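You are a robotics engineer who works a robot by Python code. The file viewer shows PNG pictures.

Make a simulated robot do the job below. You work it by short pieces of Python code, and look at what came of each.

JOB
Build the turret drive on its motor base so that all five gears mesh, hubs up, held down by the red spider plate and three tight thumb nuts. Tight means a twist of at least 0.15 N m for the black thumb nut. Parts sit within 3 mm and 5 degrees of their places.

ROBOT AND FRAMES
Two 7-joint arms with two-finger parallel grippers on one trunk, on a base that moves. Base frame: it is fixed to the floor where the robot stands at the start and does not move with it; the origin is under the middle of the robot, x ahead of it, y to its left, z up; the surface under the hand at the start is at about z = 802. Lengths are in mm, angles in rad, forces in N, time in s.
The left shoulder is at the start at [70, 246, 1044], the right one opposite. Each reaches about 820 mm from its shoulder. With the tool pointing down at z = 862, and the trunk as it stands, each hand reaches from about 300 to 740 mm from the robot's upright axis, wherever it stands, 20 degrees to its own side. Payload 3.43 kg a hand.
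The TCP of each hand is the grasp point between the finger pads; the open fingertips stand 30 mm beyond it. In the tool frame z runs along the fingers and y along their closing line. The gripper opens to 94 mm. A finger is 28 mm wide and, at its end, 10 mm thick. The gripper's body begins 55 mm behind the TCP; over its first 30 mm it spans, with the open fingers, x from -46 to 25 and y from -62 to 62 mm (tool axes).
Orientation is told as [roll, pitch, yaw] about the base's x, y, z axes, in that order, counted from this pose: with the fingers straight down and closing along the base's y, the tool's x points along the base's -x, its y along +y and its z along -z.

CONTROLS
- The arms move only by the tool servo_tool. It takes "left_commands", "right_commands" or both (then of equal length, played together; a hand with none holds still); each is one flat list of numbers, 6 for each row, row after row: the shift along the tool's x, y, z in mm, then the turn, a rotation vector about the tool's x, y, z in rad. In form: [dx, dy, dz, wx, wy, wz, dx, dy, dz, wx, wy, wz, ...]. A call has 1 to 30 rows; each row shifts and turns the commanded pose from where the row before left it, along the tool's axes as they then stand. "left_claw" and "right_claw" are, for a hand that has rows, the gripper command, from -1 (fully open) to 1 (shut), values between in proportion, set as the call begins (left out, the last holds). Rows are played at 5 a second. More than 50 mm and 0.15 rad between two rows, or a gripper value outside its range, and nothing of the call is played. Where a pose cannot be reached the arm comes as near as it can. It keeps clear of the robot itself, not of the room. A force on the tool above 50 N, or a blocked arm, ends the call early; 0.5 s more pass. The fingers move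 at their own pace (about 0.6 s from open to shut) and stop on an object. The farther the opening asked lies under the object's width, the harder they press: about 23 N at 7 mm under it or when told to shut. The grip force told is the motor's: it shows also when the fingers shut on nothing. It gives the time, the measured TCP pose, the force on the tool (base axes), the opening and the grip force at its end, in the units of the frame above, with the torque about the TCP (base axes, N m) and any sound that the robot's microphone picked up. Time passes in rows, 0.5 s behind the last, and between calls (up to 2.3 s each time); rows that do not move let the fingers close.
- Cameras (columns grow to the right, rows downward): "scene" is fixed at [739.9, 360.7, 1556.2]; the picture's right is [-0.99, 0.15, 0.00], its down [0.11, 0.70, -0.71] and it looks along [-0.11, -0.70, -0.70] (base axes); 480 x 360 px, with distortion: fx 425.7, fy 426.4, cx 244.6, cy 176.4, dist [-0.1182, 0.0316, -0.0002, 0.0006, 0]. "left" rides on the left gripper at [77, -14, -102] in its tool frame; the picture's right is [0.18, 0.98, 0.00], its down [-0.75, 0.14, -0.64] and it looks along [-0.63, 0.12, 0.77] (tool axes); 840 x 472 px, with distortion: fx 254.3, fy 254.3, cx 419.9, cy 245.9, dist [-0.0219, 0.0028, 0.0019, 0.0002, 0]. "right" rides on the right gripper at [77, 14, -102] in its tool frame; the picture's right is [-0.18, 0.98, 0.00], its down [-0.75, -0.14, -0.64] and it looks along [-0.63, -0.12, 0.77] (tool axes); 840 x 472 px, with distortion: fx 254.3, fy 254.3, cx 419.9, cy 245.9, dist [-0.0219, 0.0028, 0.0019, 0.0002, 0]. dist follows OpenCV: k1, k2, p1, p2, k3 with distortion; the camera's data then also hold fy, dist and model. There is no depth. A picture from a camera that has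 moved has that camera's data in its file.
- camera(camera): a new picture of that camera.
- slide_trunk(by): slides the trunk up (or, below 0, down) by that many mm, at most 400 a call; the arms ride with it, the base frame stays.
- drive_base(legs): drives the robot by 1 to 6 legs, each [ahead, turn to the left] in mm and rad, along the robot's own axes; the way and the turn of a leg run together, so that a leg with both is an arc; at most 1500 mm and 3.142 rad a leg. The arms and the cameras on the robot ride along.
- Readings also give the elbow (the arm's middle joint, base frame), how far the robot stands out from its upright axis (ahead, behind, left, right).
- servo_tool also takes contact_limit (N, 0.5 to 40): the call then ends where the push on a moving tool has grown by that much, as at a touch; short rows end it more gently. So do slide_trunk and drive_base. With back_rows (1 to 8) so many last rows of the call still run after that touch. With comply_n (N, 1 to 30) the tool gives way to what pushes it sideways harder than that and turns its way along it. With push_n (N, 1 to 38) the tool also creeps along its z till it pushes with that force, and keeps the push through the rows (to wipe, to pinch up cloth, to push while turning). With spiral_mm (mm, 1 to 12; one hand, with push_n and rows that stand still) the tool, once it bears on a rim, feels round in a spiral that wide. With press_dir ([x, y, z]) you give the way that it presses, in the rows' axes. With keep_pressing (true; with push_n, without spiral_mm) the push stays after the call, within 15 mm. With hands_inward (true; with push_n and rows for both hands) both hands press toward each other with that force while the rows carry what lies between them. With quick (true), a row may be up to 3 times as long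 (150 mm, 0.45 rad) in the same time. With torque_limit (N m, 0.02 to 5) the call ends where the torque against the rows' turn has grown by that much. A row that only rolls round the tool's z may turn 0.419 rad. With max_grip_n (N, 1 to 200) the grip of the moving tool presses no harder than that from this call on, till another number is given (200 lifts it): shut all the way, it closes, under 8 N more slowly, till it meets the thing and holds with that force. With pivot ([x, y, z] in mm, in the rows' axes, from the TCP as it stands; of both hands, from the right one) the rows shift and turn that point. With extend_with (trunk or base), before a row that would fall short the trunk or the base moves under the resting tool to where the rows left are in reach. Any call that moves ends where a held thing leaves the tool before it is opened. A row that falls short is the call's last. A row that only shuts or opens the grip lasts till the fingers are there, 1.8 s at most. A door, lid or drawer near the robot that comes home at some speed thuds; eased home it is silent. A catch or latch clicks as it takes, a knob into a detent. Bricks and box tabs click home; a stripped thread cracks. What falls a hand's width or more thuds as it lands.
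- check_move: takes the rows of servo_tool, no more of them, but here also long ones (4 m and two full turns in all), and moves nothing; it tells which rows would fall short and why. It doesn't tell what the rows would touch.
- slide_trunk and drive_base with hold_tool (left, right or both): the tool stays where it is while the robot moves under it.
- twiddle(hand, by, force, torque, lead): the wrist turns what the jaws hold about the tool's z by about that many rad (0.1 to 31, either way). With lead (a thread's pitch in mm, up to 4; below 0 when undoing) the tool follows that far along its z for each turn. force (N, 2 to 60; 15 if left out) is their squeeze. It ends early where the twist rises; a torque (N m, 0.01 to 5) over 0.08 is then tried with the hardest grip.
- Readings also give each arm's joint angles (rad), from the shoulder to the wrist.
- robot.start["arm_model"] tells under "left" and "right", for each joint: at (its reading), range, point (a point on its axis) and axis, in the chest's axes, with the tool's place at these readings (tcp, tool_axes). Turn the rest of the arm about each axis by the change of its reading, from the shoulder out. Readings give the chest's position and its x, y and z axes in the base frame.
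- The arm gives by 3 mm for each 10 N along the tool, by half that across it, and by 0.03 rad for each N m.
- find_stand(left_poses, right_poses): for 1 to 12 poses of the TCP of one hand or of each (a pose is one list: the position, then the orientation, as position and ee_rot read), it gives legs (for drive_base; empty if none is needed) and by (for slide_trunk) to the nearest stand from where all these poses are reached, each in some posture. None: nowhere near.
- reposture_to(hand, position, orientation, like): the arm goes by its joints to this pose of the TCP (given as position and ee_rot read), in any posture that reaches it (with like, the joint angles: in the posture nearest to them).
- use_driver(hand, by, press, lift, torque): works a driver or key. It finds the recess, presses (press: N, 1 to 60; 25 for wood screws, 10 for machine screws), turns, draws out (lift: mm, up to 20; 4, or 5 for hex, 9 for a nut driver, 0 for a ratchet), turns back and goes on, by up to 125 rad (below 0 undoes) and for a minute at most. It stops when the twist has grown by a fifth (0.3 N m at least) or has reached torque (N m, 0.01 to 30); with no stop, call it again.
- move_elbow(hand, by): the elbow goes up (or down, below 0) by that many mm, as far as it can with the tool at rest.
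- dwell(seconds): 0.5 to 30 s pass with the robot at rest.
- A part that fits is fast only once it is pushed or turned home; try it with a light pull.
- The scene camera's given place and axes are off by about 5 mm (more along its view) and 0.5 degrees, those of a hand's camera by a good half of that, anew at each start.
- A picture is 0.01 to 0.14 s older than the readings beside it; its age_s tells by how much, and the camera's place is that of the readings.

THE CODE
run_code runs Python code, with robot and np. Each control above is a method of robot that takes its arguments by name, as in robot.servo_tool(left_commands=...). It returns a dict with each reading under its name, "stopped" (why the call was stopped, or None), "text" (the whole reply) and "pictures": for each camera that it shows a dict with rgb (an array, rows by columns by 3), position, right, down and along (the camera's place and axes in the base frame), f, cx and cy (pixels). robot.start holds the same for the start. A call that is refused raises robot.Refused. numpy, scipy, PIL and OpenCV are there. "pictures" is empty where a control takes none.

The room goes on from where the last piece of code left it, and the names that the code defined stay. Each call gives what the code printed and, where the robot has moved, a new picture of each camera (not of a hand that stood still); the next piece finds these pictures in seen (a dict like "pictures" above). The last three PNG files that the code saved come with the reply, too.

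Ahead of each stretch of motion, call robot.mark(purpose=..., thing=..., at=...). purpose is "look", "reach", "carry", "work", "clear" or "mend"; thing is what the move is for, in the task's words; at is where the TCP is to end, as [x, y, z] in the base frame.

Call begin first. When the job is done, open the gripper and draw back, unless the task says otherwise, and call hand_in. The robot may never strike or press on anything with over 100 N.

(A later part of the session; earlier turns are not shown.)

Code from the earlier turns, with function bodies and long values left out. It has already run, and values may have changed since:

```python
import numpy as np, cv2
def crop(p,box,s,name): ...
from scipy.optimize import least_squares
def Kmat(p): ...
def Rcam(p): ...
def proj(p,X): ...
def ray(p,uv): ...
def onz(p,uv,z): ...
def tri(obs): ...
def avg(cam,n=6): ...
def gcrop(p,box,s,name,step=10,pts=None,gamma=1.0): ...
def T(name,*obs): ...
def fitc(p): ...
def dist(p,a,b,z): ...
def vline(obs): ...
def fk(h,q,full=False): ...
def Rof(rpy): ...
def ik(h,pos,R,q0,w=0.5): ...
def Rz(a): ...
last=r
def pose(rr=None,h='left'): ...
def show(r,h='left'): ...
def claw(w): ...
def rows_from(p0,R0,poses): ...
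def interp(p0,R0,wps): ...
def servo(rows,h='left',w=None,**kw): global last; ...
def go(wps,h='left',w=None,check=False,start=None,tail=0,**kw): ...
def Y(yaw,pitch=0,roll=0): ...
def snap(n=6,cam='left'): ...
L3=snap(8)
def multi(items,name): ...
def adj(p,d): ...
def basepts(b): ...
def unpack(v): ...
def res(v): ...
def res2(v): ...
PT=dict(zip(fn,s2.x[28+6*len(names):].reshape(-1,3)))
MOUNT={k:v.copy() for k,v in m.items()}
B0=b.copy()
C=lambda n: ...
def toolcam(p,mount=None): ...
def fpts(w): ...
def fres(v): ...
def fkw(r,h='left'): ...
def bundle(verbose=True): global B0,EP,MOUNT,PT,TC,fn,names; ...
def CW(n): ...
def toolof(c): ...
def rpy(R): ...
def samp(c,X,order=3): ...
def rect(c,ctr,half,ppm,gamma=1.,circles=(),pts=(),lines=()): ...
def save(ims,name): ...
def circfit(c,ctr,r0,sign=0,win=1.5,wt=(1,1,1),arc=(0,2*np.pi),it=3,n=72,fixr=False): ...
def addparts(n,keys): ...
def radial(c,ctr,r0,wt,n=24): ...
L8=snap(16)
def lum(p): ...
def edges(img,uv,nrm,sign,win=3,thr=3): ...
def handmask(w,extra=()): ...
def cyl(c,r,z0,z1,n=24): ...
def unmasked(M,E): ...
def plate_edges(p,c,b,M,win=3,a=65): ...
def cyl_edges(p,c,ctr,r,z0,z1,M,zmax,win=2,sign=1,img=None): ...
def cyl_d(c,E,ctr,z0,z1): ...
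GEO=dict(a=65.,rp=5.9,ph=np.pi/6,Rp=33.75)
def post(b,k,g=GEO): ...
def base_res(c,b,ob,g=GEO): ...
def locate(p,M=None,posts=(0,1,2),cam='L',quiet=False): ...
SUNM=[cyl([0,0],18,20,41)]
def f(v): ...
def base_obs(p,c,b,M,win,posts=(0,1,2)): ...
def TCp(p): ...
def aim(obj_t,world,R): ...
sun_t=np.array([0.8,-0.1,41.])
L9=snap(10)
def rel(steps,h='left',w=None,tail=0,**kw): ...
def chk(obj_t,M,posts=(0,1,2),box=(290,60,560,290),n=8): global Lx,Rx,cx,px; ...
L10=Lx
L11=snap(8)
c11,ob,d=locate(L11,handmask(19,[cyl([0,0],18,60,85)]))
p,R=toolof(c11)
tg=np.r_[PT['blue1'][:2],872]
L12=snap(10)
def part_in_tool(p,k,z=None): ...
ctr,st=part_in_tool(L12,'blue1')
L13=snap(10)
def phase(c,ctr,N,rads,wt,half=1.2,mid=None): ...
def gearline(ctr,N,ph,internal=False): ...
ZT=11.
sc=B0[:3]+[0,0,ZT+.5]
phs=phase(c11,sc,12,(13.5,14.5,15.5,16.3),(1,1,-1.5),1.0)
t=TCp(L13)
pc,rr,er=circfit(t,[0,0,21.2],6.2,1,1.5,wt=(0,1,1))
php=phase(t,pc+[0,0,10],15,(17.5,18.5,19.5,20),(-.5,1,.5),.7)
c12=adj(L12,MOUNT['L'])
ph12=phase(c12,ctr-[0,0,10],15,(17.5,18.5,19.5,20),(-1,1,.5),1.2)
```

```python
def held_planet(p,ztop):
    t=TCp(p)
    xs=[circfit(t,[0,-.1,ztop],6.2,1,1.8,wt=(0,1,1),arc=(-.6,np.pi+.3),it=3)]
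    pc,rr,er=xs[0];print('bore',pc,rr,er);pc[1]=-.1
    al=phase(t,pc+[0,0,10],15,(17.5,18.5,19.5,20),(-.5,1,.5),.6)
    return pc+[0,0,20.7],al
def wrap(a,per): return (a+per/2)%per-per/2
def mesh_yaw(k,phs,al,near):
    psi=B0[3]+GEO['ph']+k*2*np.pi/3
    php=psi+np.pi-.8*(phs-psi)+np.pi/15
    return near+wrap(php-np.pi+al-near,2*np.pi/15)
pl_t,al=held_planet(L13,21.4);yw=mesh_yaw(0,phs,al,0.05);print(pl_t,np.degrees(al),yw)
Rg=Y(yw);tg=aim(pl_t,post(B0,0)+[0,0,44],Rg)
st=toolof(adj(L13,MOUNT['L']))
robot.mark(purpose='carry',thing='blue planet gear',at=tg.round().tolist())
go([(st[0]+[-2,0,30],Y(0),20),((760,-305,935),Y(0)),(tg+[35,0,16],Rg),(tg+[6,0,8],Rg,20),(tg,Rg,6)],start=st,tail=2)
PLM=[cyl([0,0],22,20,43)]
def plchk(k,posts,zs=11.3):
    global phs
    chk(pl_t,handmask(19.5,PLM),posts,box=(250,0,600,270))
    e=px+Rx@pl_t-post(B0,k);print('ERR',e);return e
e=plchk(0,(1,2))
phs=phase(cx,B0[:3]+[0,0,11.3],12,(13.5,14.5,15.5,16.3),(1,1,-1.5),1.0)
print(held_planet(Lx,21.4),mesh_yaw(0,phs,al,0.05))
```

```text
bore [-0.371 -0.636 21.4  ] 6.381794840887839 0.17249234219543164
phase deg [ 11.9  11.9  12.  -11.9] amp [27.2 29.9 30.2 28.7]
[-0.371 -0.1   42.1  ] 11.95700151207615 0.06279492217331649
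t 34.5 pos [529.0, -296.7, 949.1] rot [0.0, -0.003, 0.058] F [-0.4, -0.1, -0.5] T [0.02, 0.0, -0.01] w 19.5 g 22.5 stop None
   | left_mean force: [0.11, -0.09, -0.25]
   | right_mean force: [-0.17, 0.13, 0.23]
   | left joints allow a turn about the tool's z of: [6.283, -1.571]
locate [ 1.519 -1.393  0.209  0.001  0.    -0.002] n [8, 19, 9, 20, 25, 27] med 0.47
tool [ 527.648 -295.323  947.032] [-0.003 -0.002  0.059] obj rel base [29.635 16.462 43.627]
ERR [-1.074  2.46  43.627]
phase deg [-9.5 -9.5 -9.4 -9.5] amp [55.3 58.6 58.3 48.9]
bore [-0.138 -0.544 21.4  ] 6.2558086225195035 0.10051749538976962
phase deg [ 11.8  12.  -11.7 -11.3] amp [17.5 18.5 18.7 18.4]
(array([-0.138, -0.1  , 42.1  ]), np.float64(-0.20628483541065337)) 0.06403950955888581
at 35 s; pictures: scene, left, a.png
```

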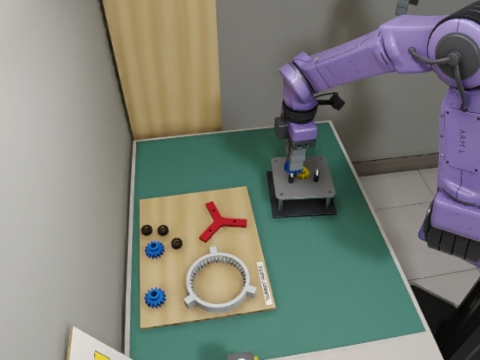

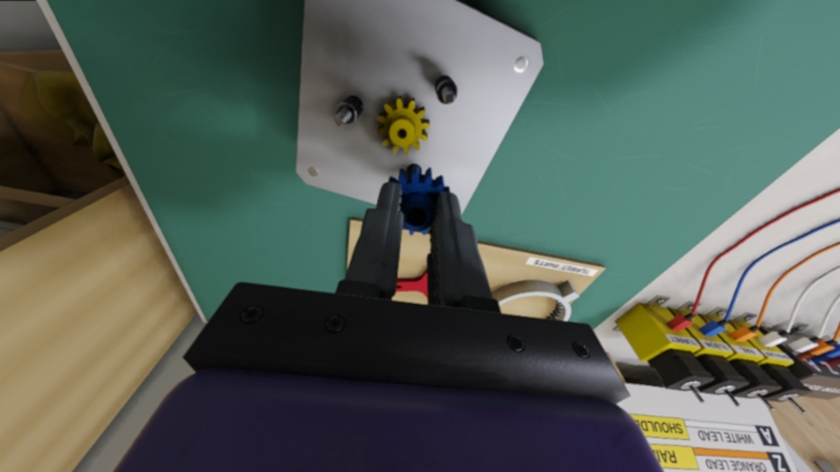

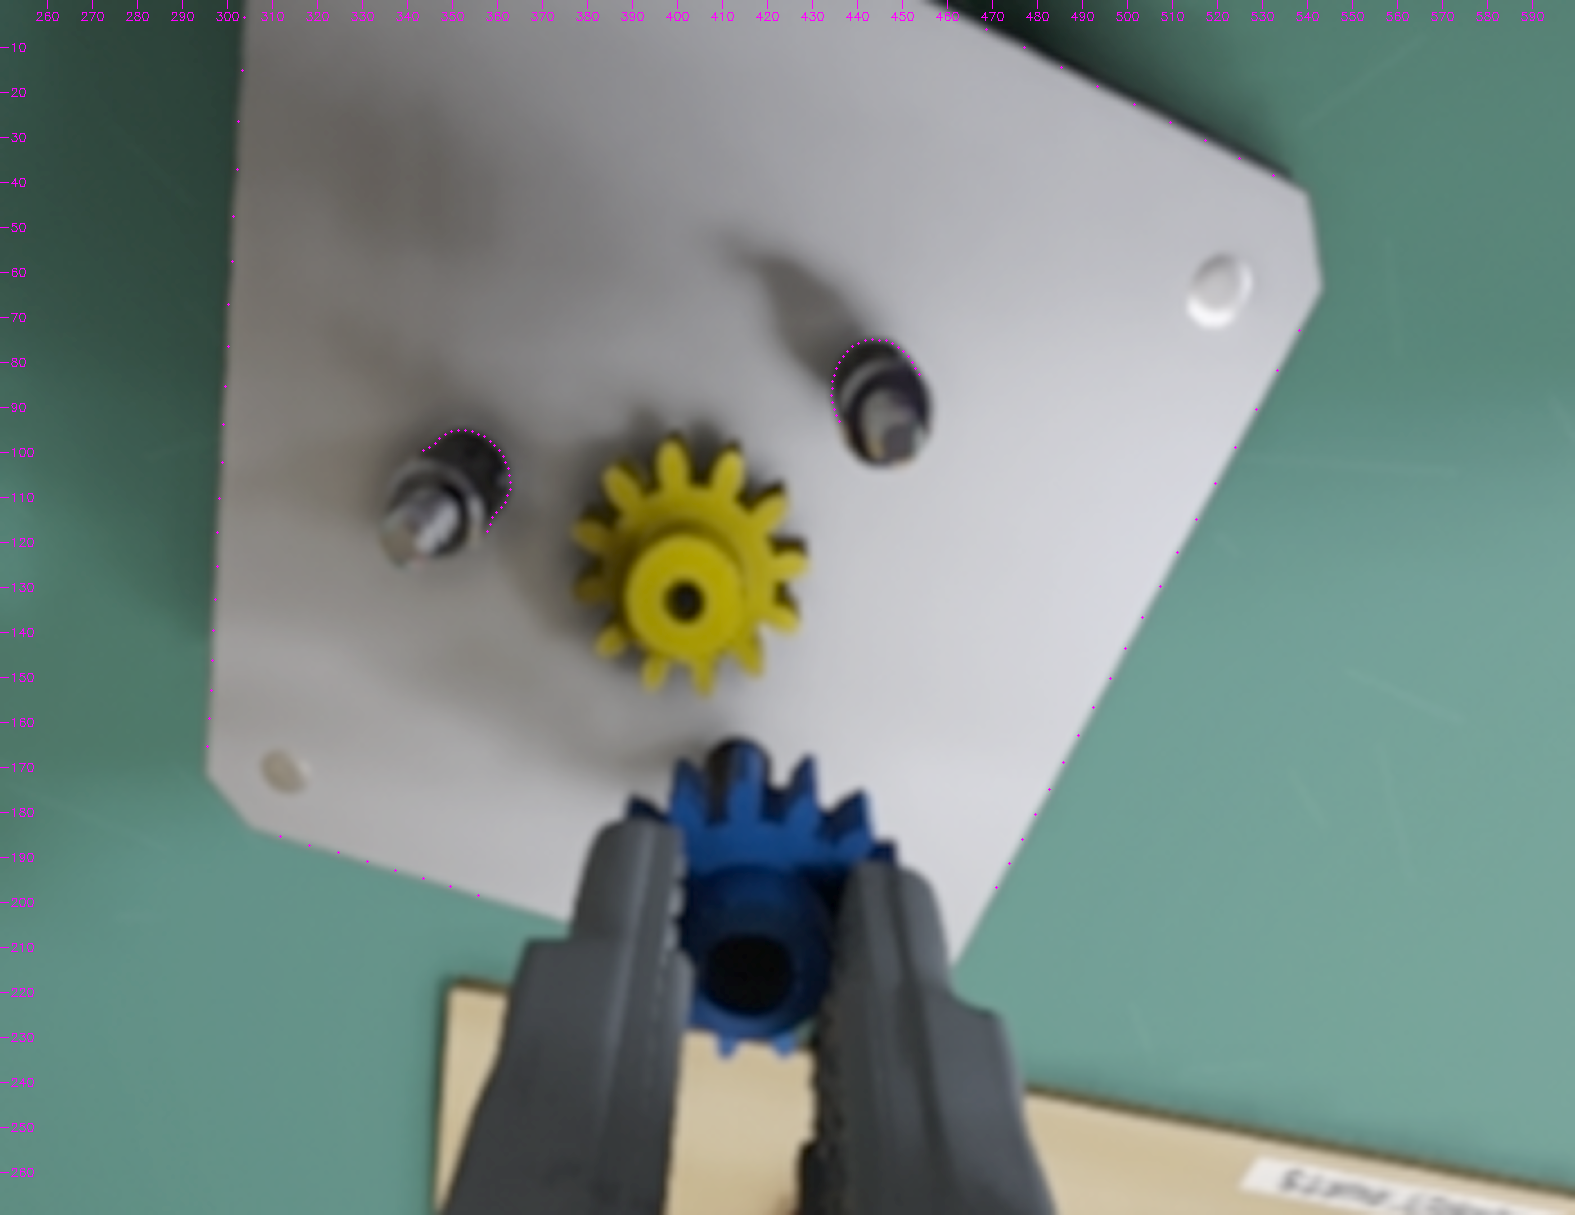

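```python
pl_t[:2]=[-.25,-.3];e=px+Rx@pl_t-post(B0,0)
robot.mark(purpose='carry',thing='blue planet gear',at=(post(B0,0)+[0,0,43]).round().tolist())
rel([((-e[0],-e[1],-4),0.005,2),((0,0,24.5+4-e[2]),0,4)],contact_limit=5,tail=1)
e=plchk(0,(1,2))
if np.hypot(*e[:2])<1.3 and not last['stopped']:
    rel([((-e[0],-e[1],-1),0,1),((0,0,-5),0,5),((0,0,-6),0,3),((0,0,12-e[2]-.5),0,10)],contact_limit=5)
    e=plchk(0,(1,2))
```

```text
t 36.2 pos [530.2, -298.4, 927.9] rot [0.0, -0.002, 0.063] F [0.3, 0.0, 0.0] T [0.01, 0.0, -0.02] w 19.5 g 22.9 stop None
   | left joints allow a turn about the tool's z of: [6.283, -1.396]
locate [ 0.166 -0.137  0.638  0.002 -0.002 -0.004] n [7, 18, 8, 19, 29, 32] med 0.51
tool [ 529.024 -297.358  927.211] [-0.003 -0.002  0.066] obj rel base [30.9   14.216 23.806]
ERR [ 0.192  0.214 23.806]
t 40.3 pos [529.8, -297.8, 905.5] rot [-0.002, -0.002, 0.063] F [-0.3, -0.7, 1.6] T [-0.05, 0.0, 0.01] w 19.5 g 23.2 stop None
   | left joints allow a turn about the tool's z of: [6.283, -1.222]
locate [ 1.361  0.354  0.21   0.005 -0.    -0.005] n [8, 18, 7, 19, 33, 39] med 0.88
tool [ 529.68  -296.994  904.   ] [-0.008  0.002  0.067] obj rel base [31.417 14.37   0.597]
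ERR [0.709 0.368 0.597]
at 40 s; pictures: scene, left, a.png
```

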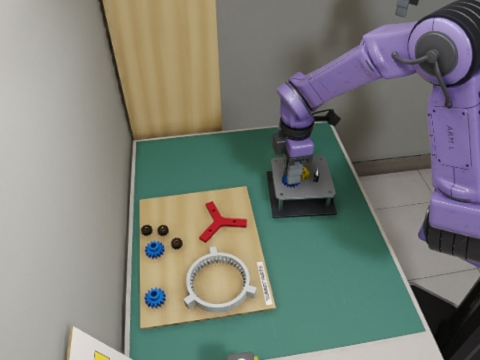

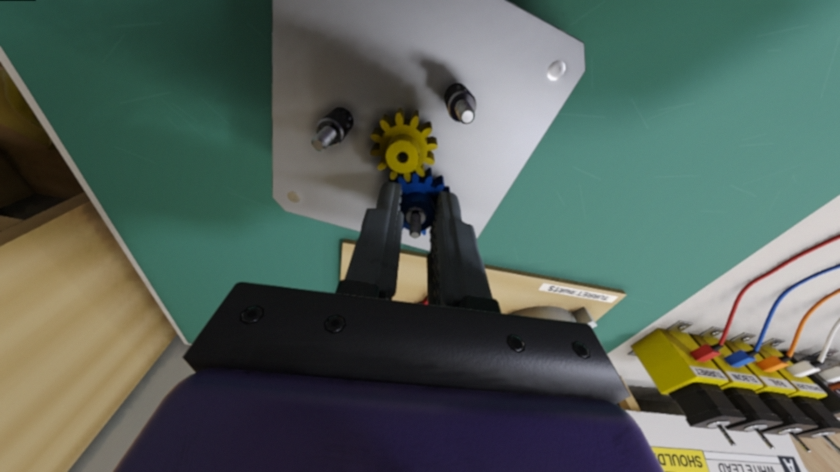

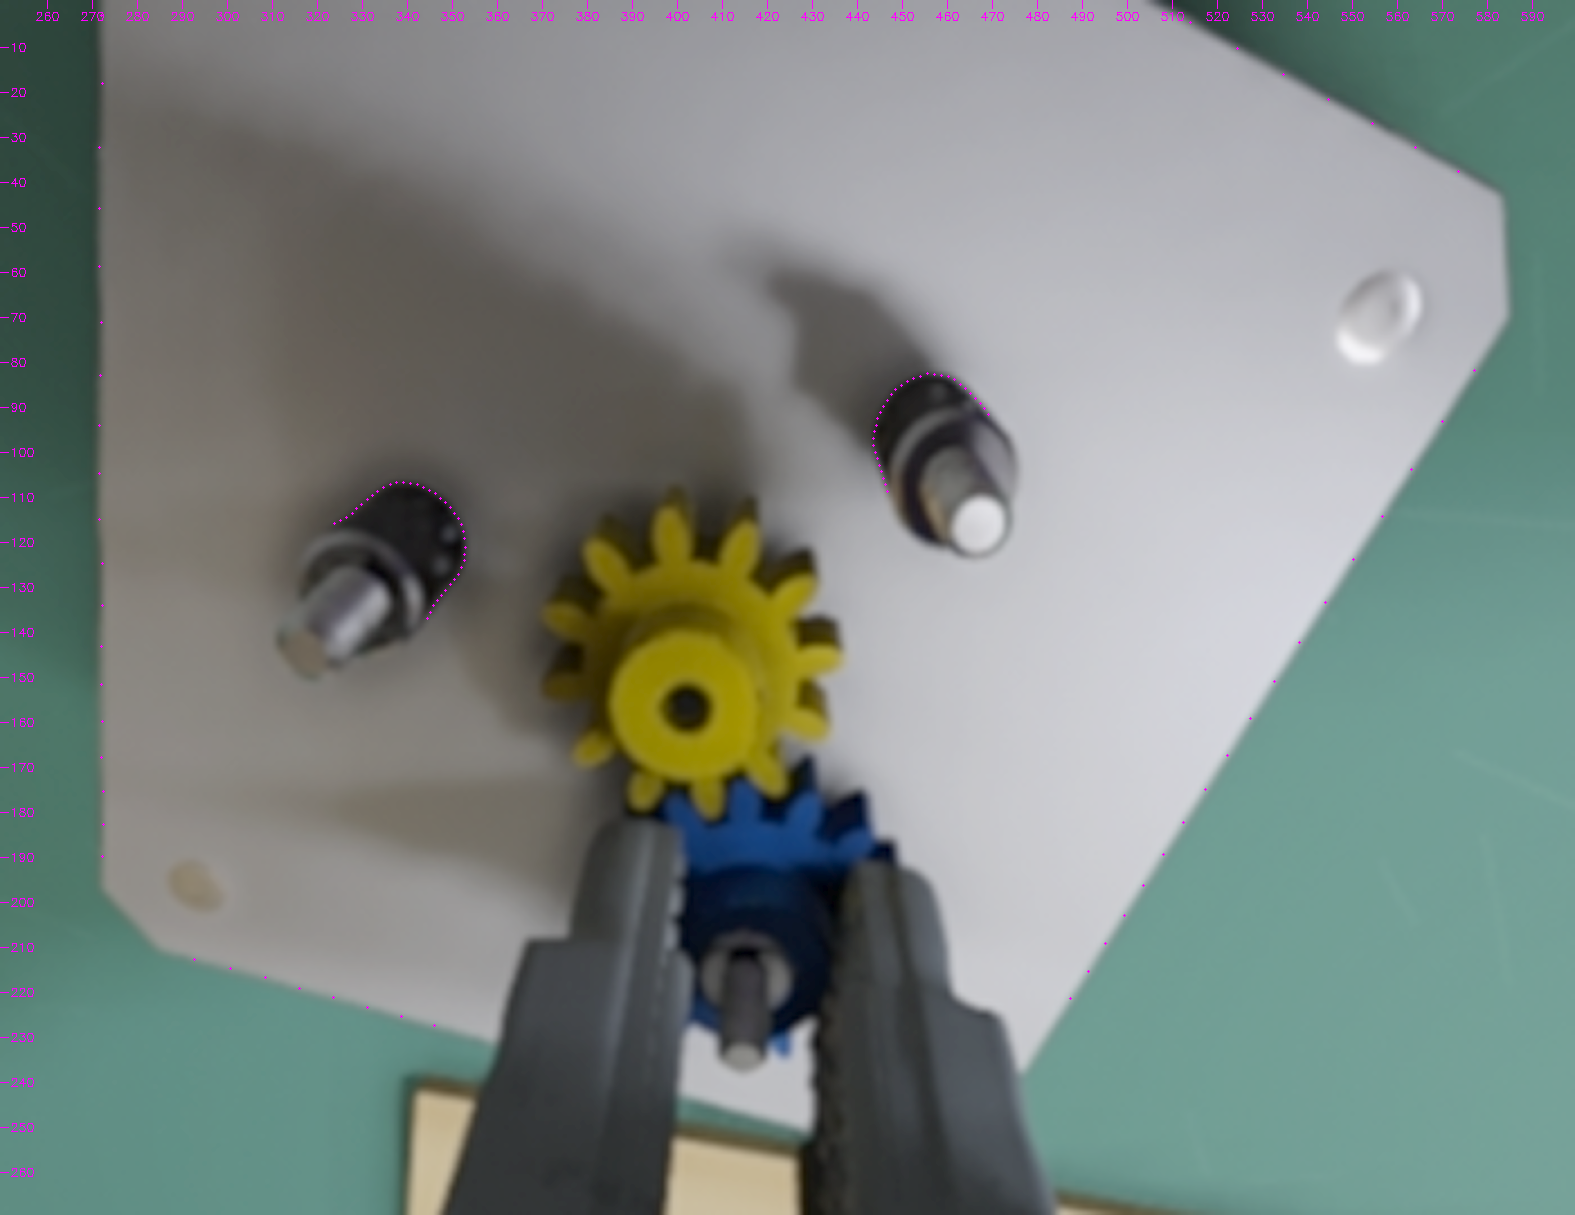

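```python
L14=Lx
cams={}
for n,p,M,ps in(('L3',L3,handmask(59.9),(0,1,2)),('L8',L8,handmask(14.5,SUNM),(0,1,2)),('L9',L9,handmask(14.5,SUNM),(0,1,2)),('L10',L10,handmask(14.5,SUNM),(0,1,2)),('L11',L11,handmask(19,[cyl([0,0],18,60,85)]),(1,2)),('L14',L14,handmask(19.5,PLM),(1,2))):
    cams[n]=(p,)+locate(p,M,ps,quiet=True)
def f(v):
    g=dict(a=v[0],rp=v[1],ph=v[2],Rp=33.75);r=[]
    for i,n in enumerate(cams):
        p,c,ob,d=cams[n];d=v[3+6*i:9+6*i];r+=list(base_res(adj(p,MOUNT['L']+d),B0,ob,g))+list(d/[1.5,1.5,1.5,.002,.002,.002])
    return np.array(r)
s=least_squares(f,np.r_[67.8,5.7,np.pi/6,np.concatenate([cams[n][3] for n in cams])],x_scale='jac',loss='cauchy',f_scale=1.5);print(s.x[:3],s.x[3:].reshape(-1,6),np.median(abs(s.fun)))
for i,n in ((3,'L10'),(5,'L14')):
    p,c,ob,d=cams[n];c=adj(p,MOUNT['L']+s.x[3+6*i:9+6*i]);g=dict(a=s.x[0],rp=s.x[1],ph=s.x[2],Rp=33.75)
    for o in ob[0]: print(n,'edge',o[0],base_res(c,B0,([o],[]),g).round(1))
    for o in ob[1]: print(n,'post',o[0],base_res(c,B0,([],[o]),g).round(1))
def leave_and_fetch(k,thing,wopen,wgrip,zh,Rg=None,prev='blue planet gear'):
    global Lh
    Rg=Y(0) if Rg is None else Rg
    tg=np.r_[PT[k][:2],zh]
    robot.mark(purpose='clear',thing=prev,at=(px+[0,0,45]).round().tolist())
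    go([(px+[0,0,.5],Rx),(px+[0,0,2],Rx),(px+[0,0,45],Rx,25)],start=(px,Rx),w=wopen)
    Lu=snap(6);st=toolof(adj(Lu,MOUNT['L']))
    robot.mark(purpose='reach',thing=thing,at=tg.round().tolist())
    d=tg-st[0];d[2]=0;d/=np.linalg.norm(d)
    go([(st[0]+d*45+[0,0,8],st[1]),(tg-d*40+[0,0,40],Rg),(tg-d*5+[0,0,12],Rg,25),(tg,Rg,10)],start=st,w=wgrip,tail=1)
    Lh=snap(10);return Lu
L15=leave_and_fetch('blue2','blue planet gear',25.5,26,872)
ctr,st=part_in_tool(Lh,'blue2')
```

```text
[67.68   5.762  0.524] [[ 0.611 -0.431  0.854 -0.004 -0.003 -0.002]
 [ 1.013 -1.372  0.75  -0.001 -0.    -0.003]
 [ 1.353 -1.734  0.262 -0.001 -0.002 -0.001]
 [ 1.317 -1.425  1.466 -0.001 -0.001 -0.001]
 [ 0.498  0.105  0.269 -0.     0.001 -0.001]
 [ 1.191 -0.337  0.344  0.002  0.    -0.004]] 0.347923194758958
L10 edge 0 [0.2 0.2]
L10 edge 1 [-0.1 -0.5 -0.1 -0.1 -0.1 -0.1 -0.1  0.3  0.3  0.3  0.3  0.3 -0.1 -0.1 -0.1  0.3  0.3 -0.1 -0.1  0.3  0.3  0.7]
L10 edge 2 [-0.5 -0.5 -0.4 -0.  -0.4  0.   0.5  0.9 -0.3  0.1  0.9 -0.2 -0.2  0.6 -0.2  0.3 -0.1 -0.9 -0.9 -0.  -0.4 -1.6 -0.8]
L10 edge 3 [-0.3  0.1  0.2  1.  -0.2 -0.6  0.6  0.7  0.3  0.3  0.3  0.3 -1.2  0.4 -0.  -0.  -0.4  0.4  0.  -0.4 -0.8  0.1 -0.7]
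L10 post 0 []
L10 post 1 [-0.1 -0.1 -0.4 -1.2 -1.3 -0.7 -0.8 -0.2  0.3  0.   0.6  0.3  0.3 -0.  -0.   0.2  0.1 -0.2  0.6 -0.1  0.1 -0.3 -0.4  0.1  0.3  0.2  0.1 -0.4 -0.5
 -0.5 -0.5  0.  -0.  -0.3  0.7  0.9  0.4  0.6]
L10 post 2 [ 1.6  0.2 -0.9 -0.4 -0.1 -0.1 -0.1  0.2  0.5  0.7  0.4  0.2  1.   0.8  0.3  0.7  0.8  0.9  0.6  0.3  1.   0.6 -0.2 -0.6 -0.3]
L14 edge 0 [ 0.5  0.2 -0.6  0.3  0.3 -0.   0.4  0.1]
L14 edge 1 [ 0.2  0.1  0.1  0.1  0.   0.  -0.   0.3  0.3 -0.1 -0.2  0.2  0.1  0.5  0.8  0.8  0.3  0.3]
L14 edge 2 [-0.5 -0.9 -0.5 -0.8 -0.8 -0.4 -0. ]
L14 edge 3 [ 0.3 -1.2  1.7  1.   1.5 -1.2  0.1  1.   1.4  1.5 -1.6 -1.5  0.1  0.2 -0.6 -0.1 -1.2 -0.8 -0.3]
L14 post 1 [ 0.7  0.5  0.5  0.3 -0.2 -0.2  0.4  1.   1.   0.5  0.2  0.5  0.2  0.2  0.2  0.4  0.9  0.3  0.5  0.7  0.6  1.   0.7  0.6  0.5  0.5  0.2  0.1  0.4
  0.9  0.8  0.6  0.4]
L14 post 2 [ 0.2  0.1  0.5  0.7  0.8  0.7  0.4  0.3  0.3  0.2  0.2  0.9  1.6  1.8  0.9  0.2 -0.   0.4  0.6  0.6  0.3  0.3  0.7  0.5  0.7  0.5  0.3  0.1 -0.1
 -0.1 -0.  -0.3 -0.3 -0.1 -0.1  0.5  0.7  1.   0.3]
t 41.9 pos [530.9, -298.1, 948.7] rot [-0.004, -0.001, 0.067] F [0.4, -0.6, 0.5] T [0.0, -0.01, 0.0] w 26.1 g 0.0 stop None
   | left joints allow a turn about the tool's z of: [6.283, -1.571]
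t 45.0 pos [850.3, -194.7, 873.7] rot [0.002, 0.001, -0.006] F [-0.2, -1.2, -0.6] T [0.02, -0.03, 0.02] w 26.1 g 0.1 stop None
   | left joints allow a turn about the tool's z of: [4.363, -2.443]
blue2 [ 847.542 -189.496  831.878] 6.18 0.01 tool [ 848.361 -195.015  872.84 ] [ 0.001 -0.002 -0.006] in tool [ 0.922  5.491 40.964]
at 45 s; pictures: scene, left, a.png
```

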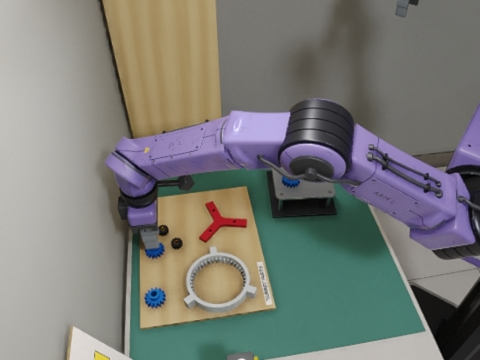

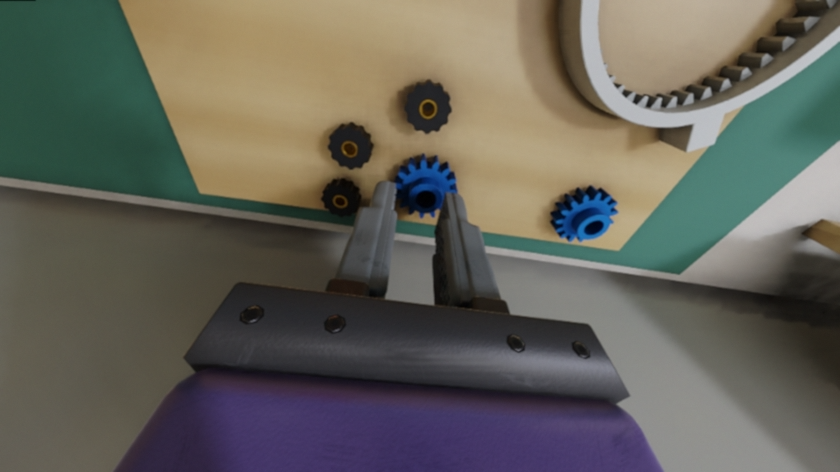

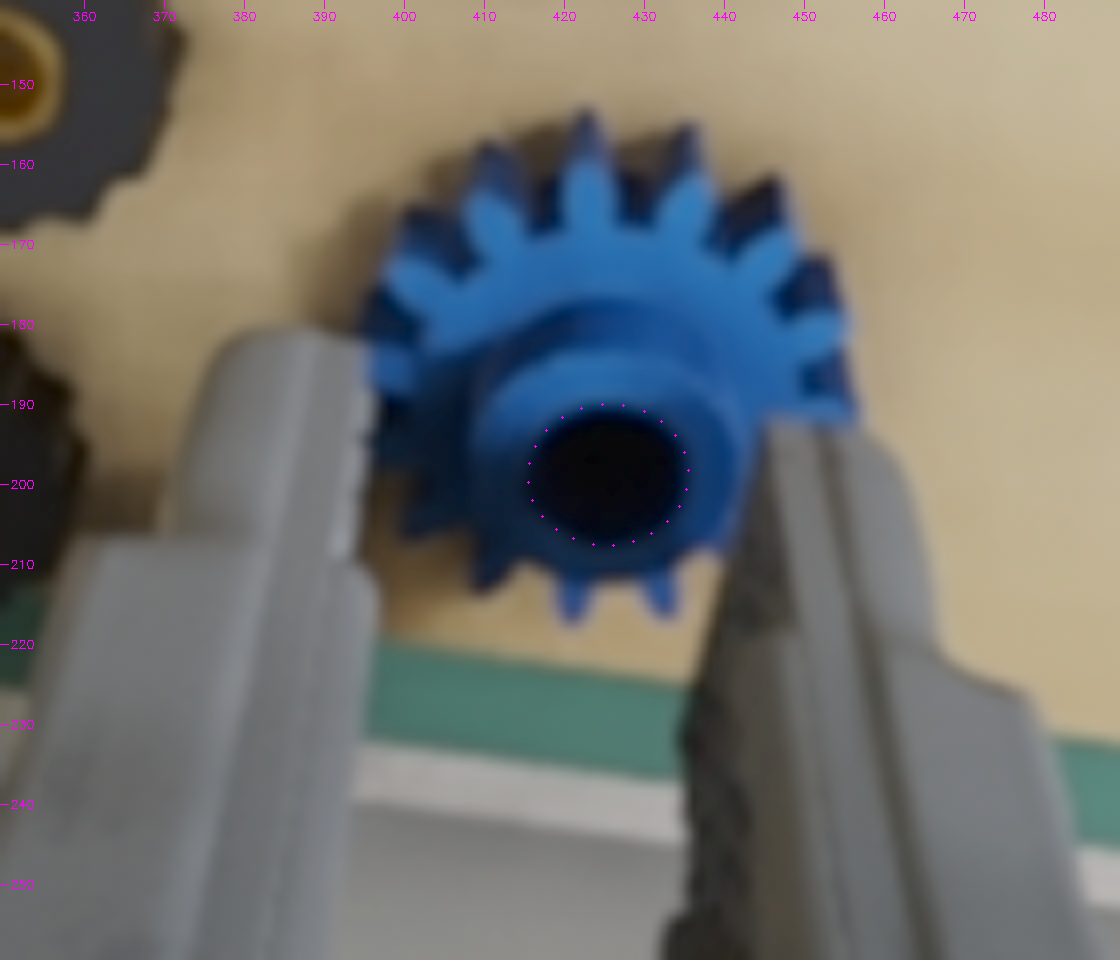

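```python
GEO.update(a=67.68,rp=5.78)
def grab_planet(ctr,st):
    global Lg,pl_t,al
    robot.mark(purpose='reach',thing='blue planet gear',at=[round(ctr[0]),round(ctr[1]),853])
    go([(np.r_[ctr[:2],866],Y(0),5),(np.r_[ctr[:2],857],Y(0),5),(np.r_[ctr[:2],853.1],Y(0),2.5)],start=st,contact_limit=4)
    if last['stopped'] and last['left_position'][2]>855: raise RuntimeError('stopped high')
    servo([0]*12,w=0)
    Lg=snap(10);z=toolof(adj(Lg,MOUNT['L']))[0][2]
    zt=(z+last['left_position'][2])/2-832.3;print('ztop',zt)
    pl_t,al=held_planet(Lg,zt);pl_t[1]=-.3
    t=TCp(Lg);save([rect(t,pl_t-[0,0,10.7],24,10,.7,lines=[gearline(pl_t,15,al)]),rect(t,pl_t-[0,0,20.7],24,10,.6,circles=[(*pl_t[:2],6.25),(*pl_t[:2],10.5)])],'b.png')
def carry_planet(k,near):
    yw=mesh_yaw(k,phs,al,near);print('yaw',yw)
    Rg=Y(yw);tg=aim(pl_t,post(B0,k)+[0,0,45],Rg);st=toolof(adj(Lg,MOUNT['L']));st=(st[0],Y(0))
    d=tg-st[0];d[2]=0;d/=np.linalg.norm(d)
    robot.mark(purpose='carry',thing='blue planet gear',at=tg.round().tolist())
    go([(st[0]+[-2,0,32],Y(0),20),(st[0]+d*55+[0,0,85],Y(0)),(tg+-d*60+[0,0,18],Rg),(tg-d*6+[0,0,9],Rg,28),(tg,Rg,6)],start=st,tail=2)
grab_planet(ctr,st)
assert 18.5<last['left_width']<20.5
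carry_planet(2,-.09)
e=plchk(2,(1,))
phs=phase(cx,B0[:3]+[0,0,11.3],12,(13.5,14.5,15.5,16.3),(1,1,-1.5),1.0)
print(held_planet(Lx,pl_t[2]-20.7),mesh_yaw(2,phs,al,-.09))
```

```text
t 46.6 pos [849.6, -188.8, 852.8] rot [0.001, -0.001, 0.003] F [-0.2, -0.3, -0.5] T [0.01, -0.01, -0.02] w 26.1 g 0.1 stop None
   | left joints allow a turn about the tool's z of: [4.363, -2.443]
t 47.4 pos [849.5, -188.2, 853.7] rot [0.001, -0.001, 0.003] F [-0.2, -0.3, 0.1] T [-0.01, -0.04, 0.02] w 19.7 g 23.0 stop None
   | left_mean force: [0.39, -0.1, 0.4]
   | right_mean force: [-0.04, 0.35, -0.23]
   | left joints allow a turn about the tool's z of: [4.363, -2.443]
ztop 21.348114235506728
bore [-0.067 -0.548 21.348] 6.3347494799868524 0.1071910874767874
phase deg [8.4 8.5 8.8 8.9] amp [27.9 30.2 30.3 28.8]
yaw 0.0065809562201547545
t 51.0 pos [497.9, -344.5, 948.4] rot [0.006, -0.001, 0.009] F [0.7, 0.5, 0.2] T [0.04, 0.01, 0.01] w 19.7 g 23.1 stop None
   | left_mean force: [0.08, 0.0, -0.29]
   | right_mean force: [0.11, 0.01, 0.3]
   | left joints allow a turn about the tool's z of: [6.283, -0.873]
locate [-0.504 -0.981  0.166 -0.001  0.005  0.001] n [0, 23, 23, 16, 31] med 0.4
tool [ 496.775 -343.305  945.384] [0.008 0.001 0.013] obj rel base [ -1.663 -31.282  42.029]
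ERR [ 1.565  2.313 42.029]
phase deg [-9.3 -9.4 -9.6 -9.6] amp [51.2 53.9 52.3 44.3]
bore [ 0.098 -0.57  21.348] 6.283684571890662 0.1502418348141128
phase deg [8.2 8.5 9.1 9.7] amp [8.1 8.5 8.4 8.5]
(array([ 0.098, -0.1  , 42.048]), np.float64(0.1550796996489347)) 0.006204255094505506
at 51 s; pictures: scene, left, b.png, a.png
```

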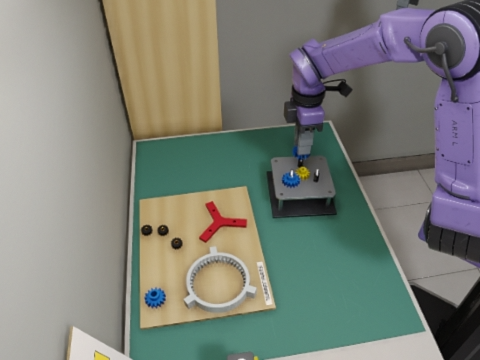

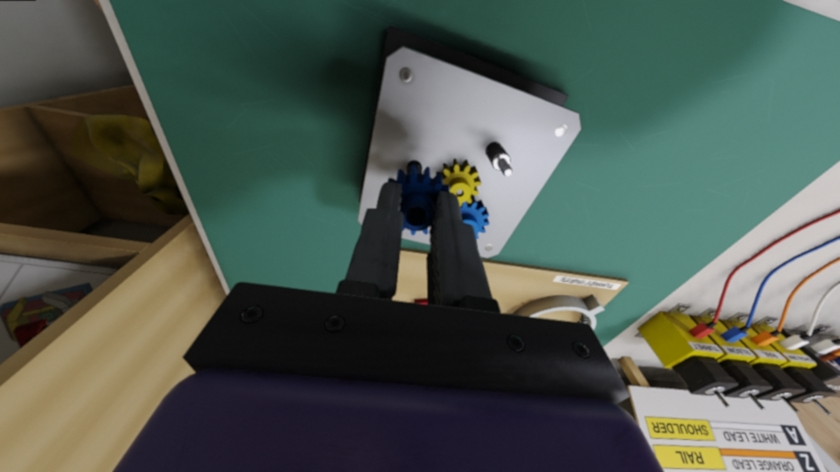

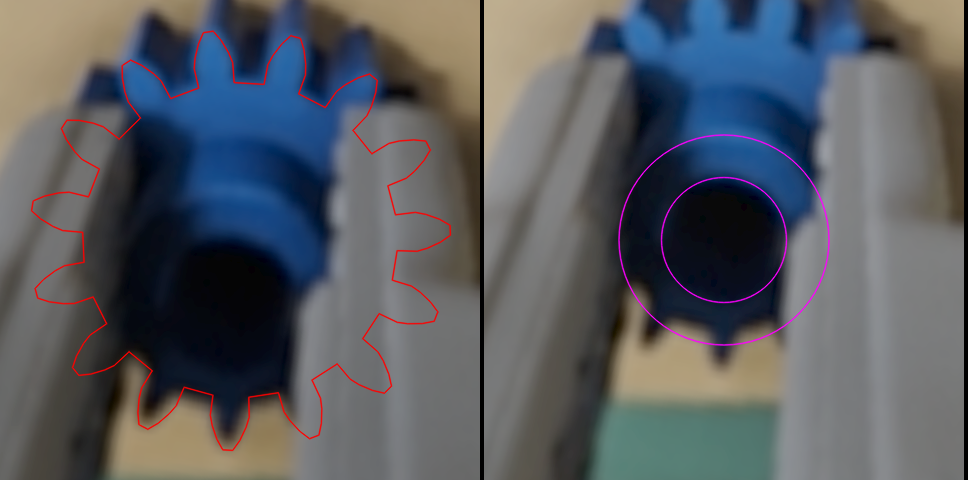

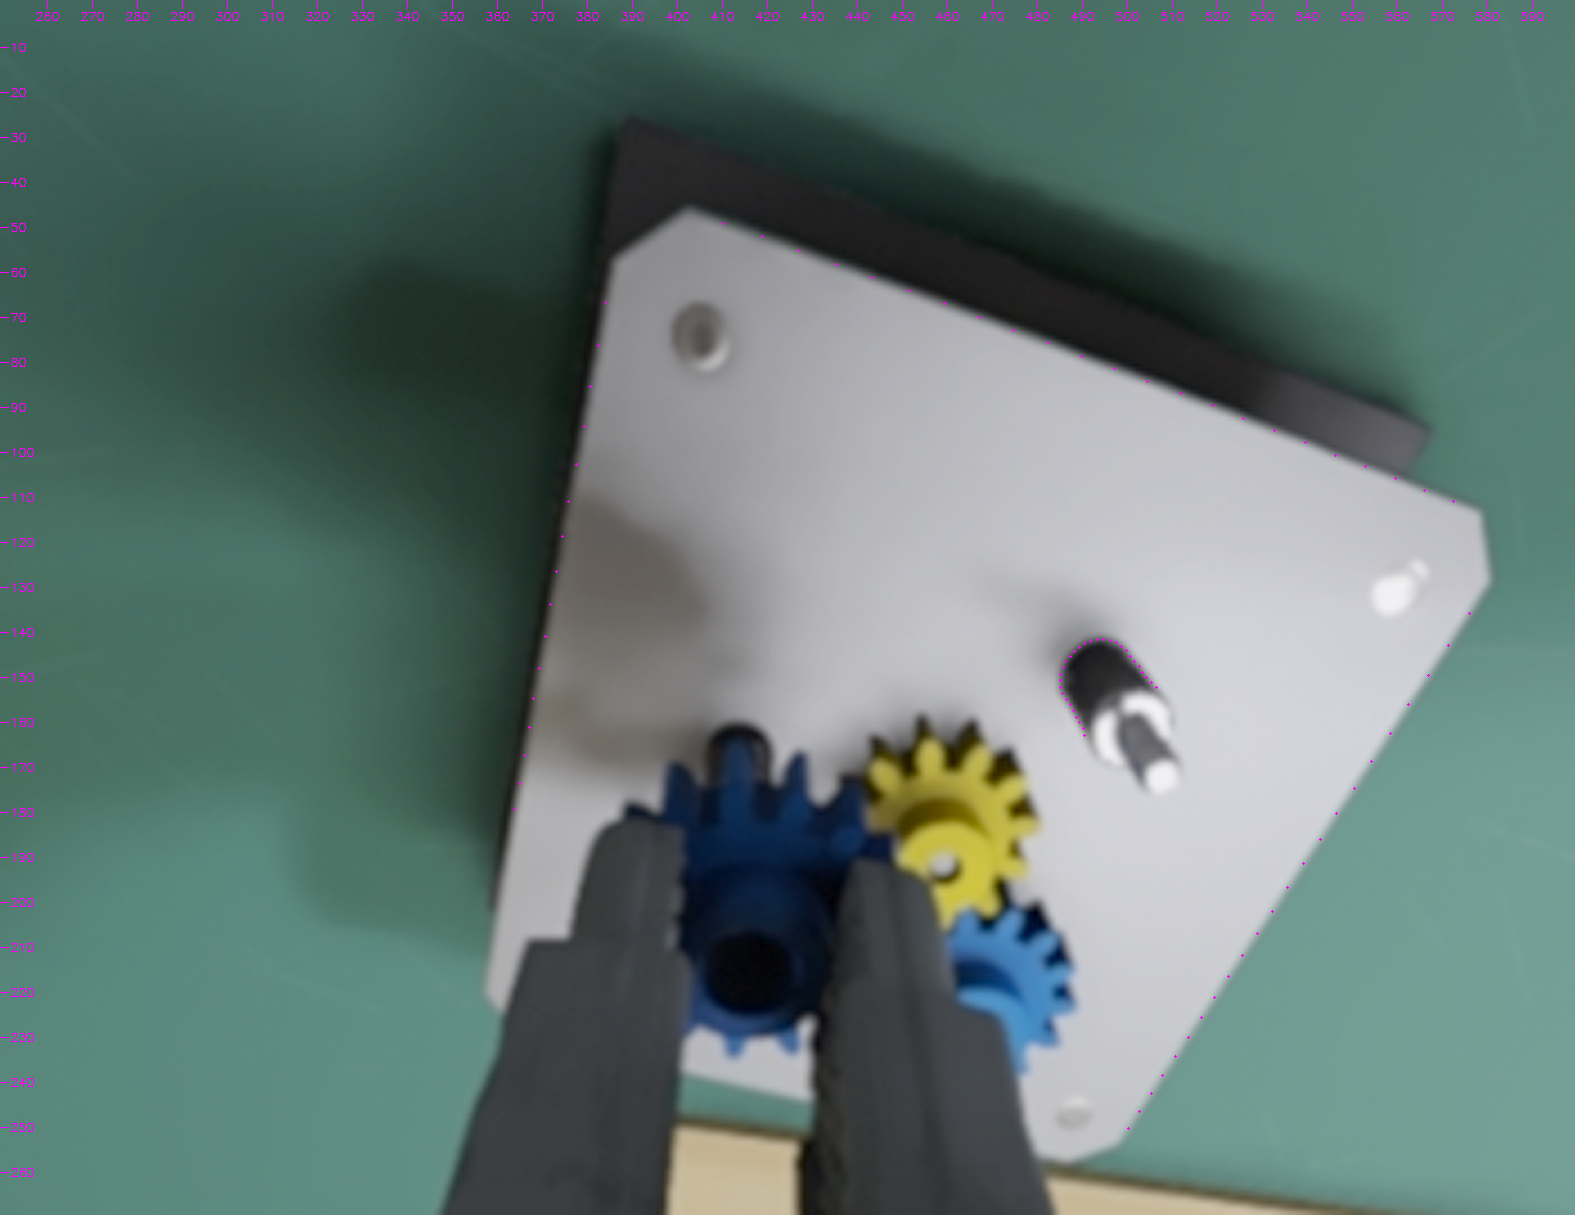

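```python
def insert_planet(k,posts,near):
    e=px+Rx@pl_t-post(B0,k);Rg=Y(mesh_yaw(k,phs,al,near))
    robot.mark(purpose='carry',thing='blue planet gear',at=(post(B0,k)+[0,0,43]).round().tolist())
    go([(aim(pl_t,post(B0,k)+[0,0,min(e[2]-2,40)],Rg),Rg,3),(aim(pl_t,post(B0,k)+[0,0,24.5],Rg),Rg,4.5)],start=(px,Rx),contact_limit=5,tail=1)
    e=plchk(k,posts)
    if np.hypot(*e[:2])<1.5 and not last['stopped']:
        rel([((-e[0],-e[1],-1),0,1),((0,0,-5),0,4),((0,0,-6),0,3),((0,0,12-e[2]-.3),0,8)],contact_limit=5)
        e=plchk(k,posts)
pl_t[0]=0
insert_planet(2,(1,),-.09)
```

```text
t 52.7 pos [496.4, -345.0, 931.0] rot [-0.005, 0.001, 0.001] F [-0.5, 0.1, 0.1] T [0.03, 0.01, -0.02] w 19.7 g 22.7 stop None
   | left joints allow a turn about the tool's z of: [6.283, -0.873]
locate [ 1.59  -1.67   0.274 -0.002  0.002  0.001] n [4, 23, 23, 14, 34] med 0.44
tool [ 495.205 -344.84   928.562] [-0.002  0.001  0.004] obj rel base [ -3.323 -33.268  25.209]
ERR [-0.095  0.328 25.209]
t 56.4 pos [496.4, -346.0, 905.8] rot [-0.005, 0.001, 0.001] F [0.6, 0.9, 0.7] T [0.0, 0.02, 0.01] w 19.7 g 23.2 stop None
   | left joints allow a turn about the tool's z of: [6.283, -0.698]
locate [ 0.832 -1.56   0.848 -0.002  0.001  0.   ] n [4, 22, 23, 12, 41] med 0.4
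tool [ 495.635 -345.055  903.984] [-0.001 -0.001  0.001] obj rel base [ -2.806 -33.4     0.63 ]
ERR [0.422 0.195 0.63 ]
at 56 s; pictures: scene, left, a.png
```

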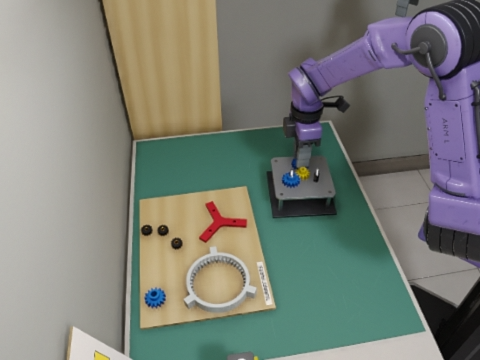

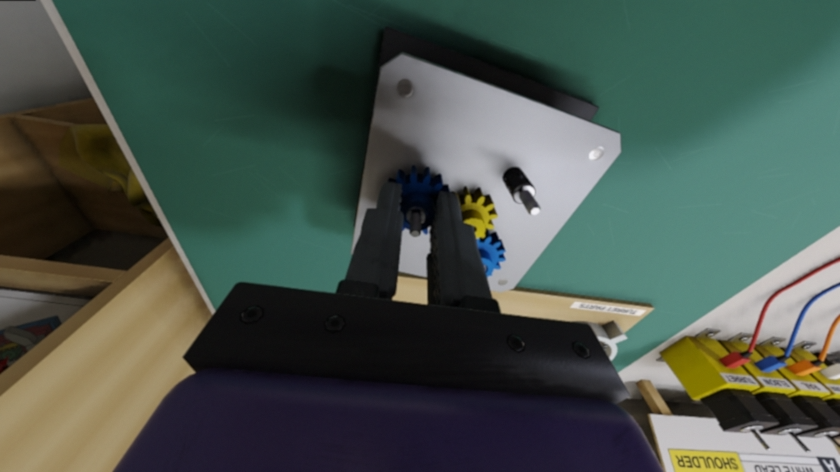

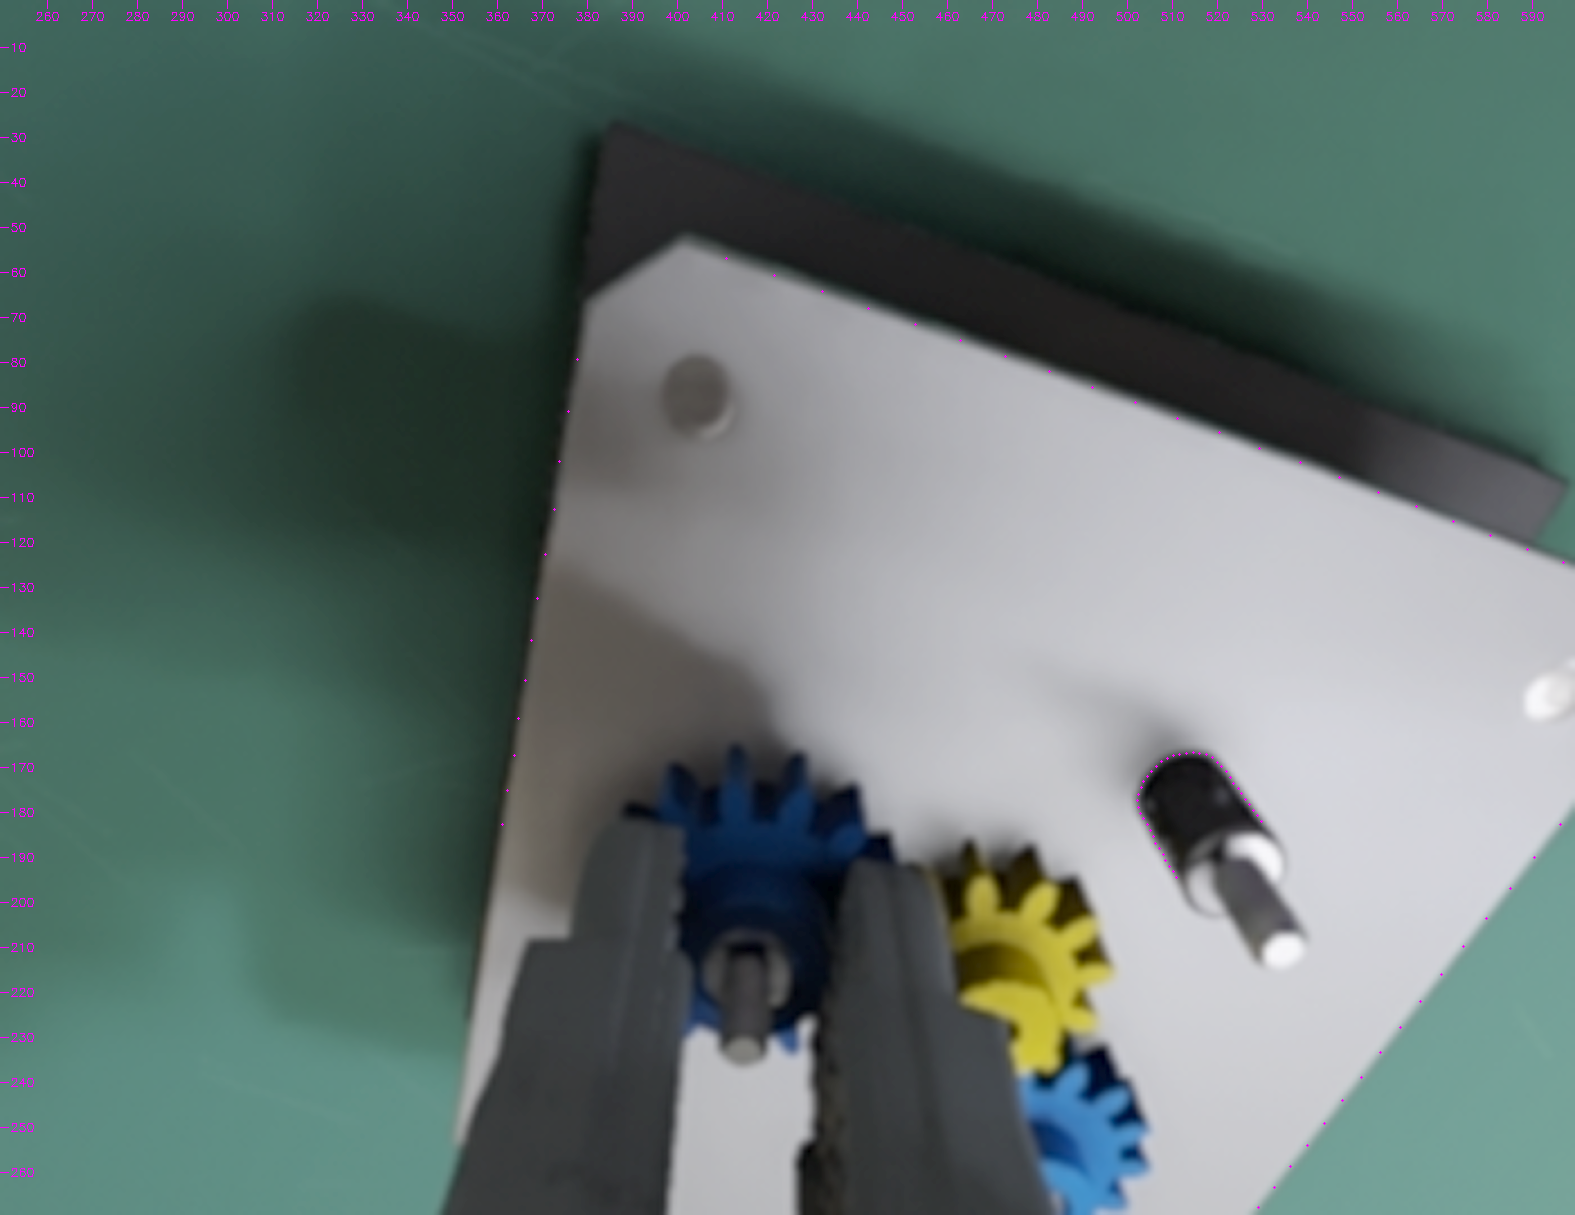

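```python
L16=leave_and_fetch('blue3','blue planet gear',23.5,26,872)
L17=Lh
ctr,st=part_in_tool(Lh,'blue3')
```

```text
t 57.8 pos [495.7, -345.1, 950.1] rot [-0.007, 0.001, 0.001] F [-0.8, 0.6, 0.1] T [-0.02, 0.02, -0.03] w 23.8 g 0.1 stop None
   | left joints allow a turn about the tool's z of: [6.283, -1.745]
t 61.5 pos [851.6, -73.2, 873.2] rot [-0.001, -0.004, 0.001] F [0.2, 0.4, -0.5] T [-0.02, -0.01, 0.0] w 26.9 g 0.0 stop None
   | left joints allow a turn about the tool's z of: [4.363, -2.793]
blue3 [849.935 -72.161 831.834] 6.1 0.1 tool [850.837 -72.011 873.778] [-0.002 -0.003  0.002] in tool [ 1.014 -0.067 41.942]
at 61 s; pictures: scene, left, a.png
```

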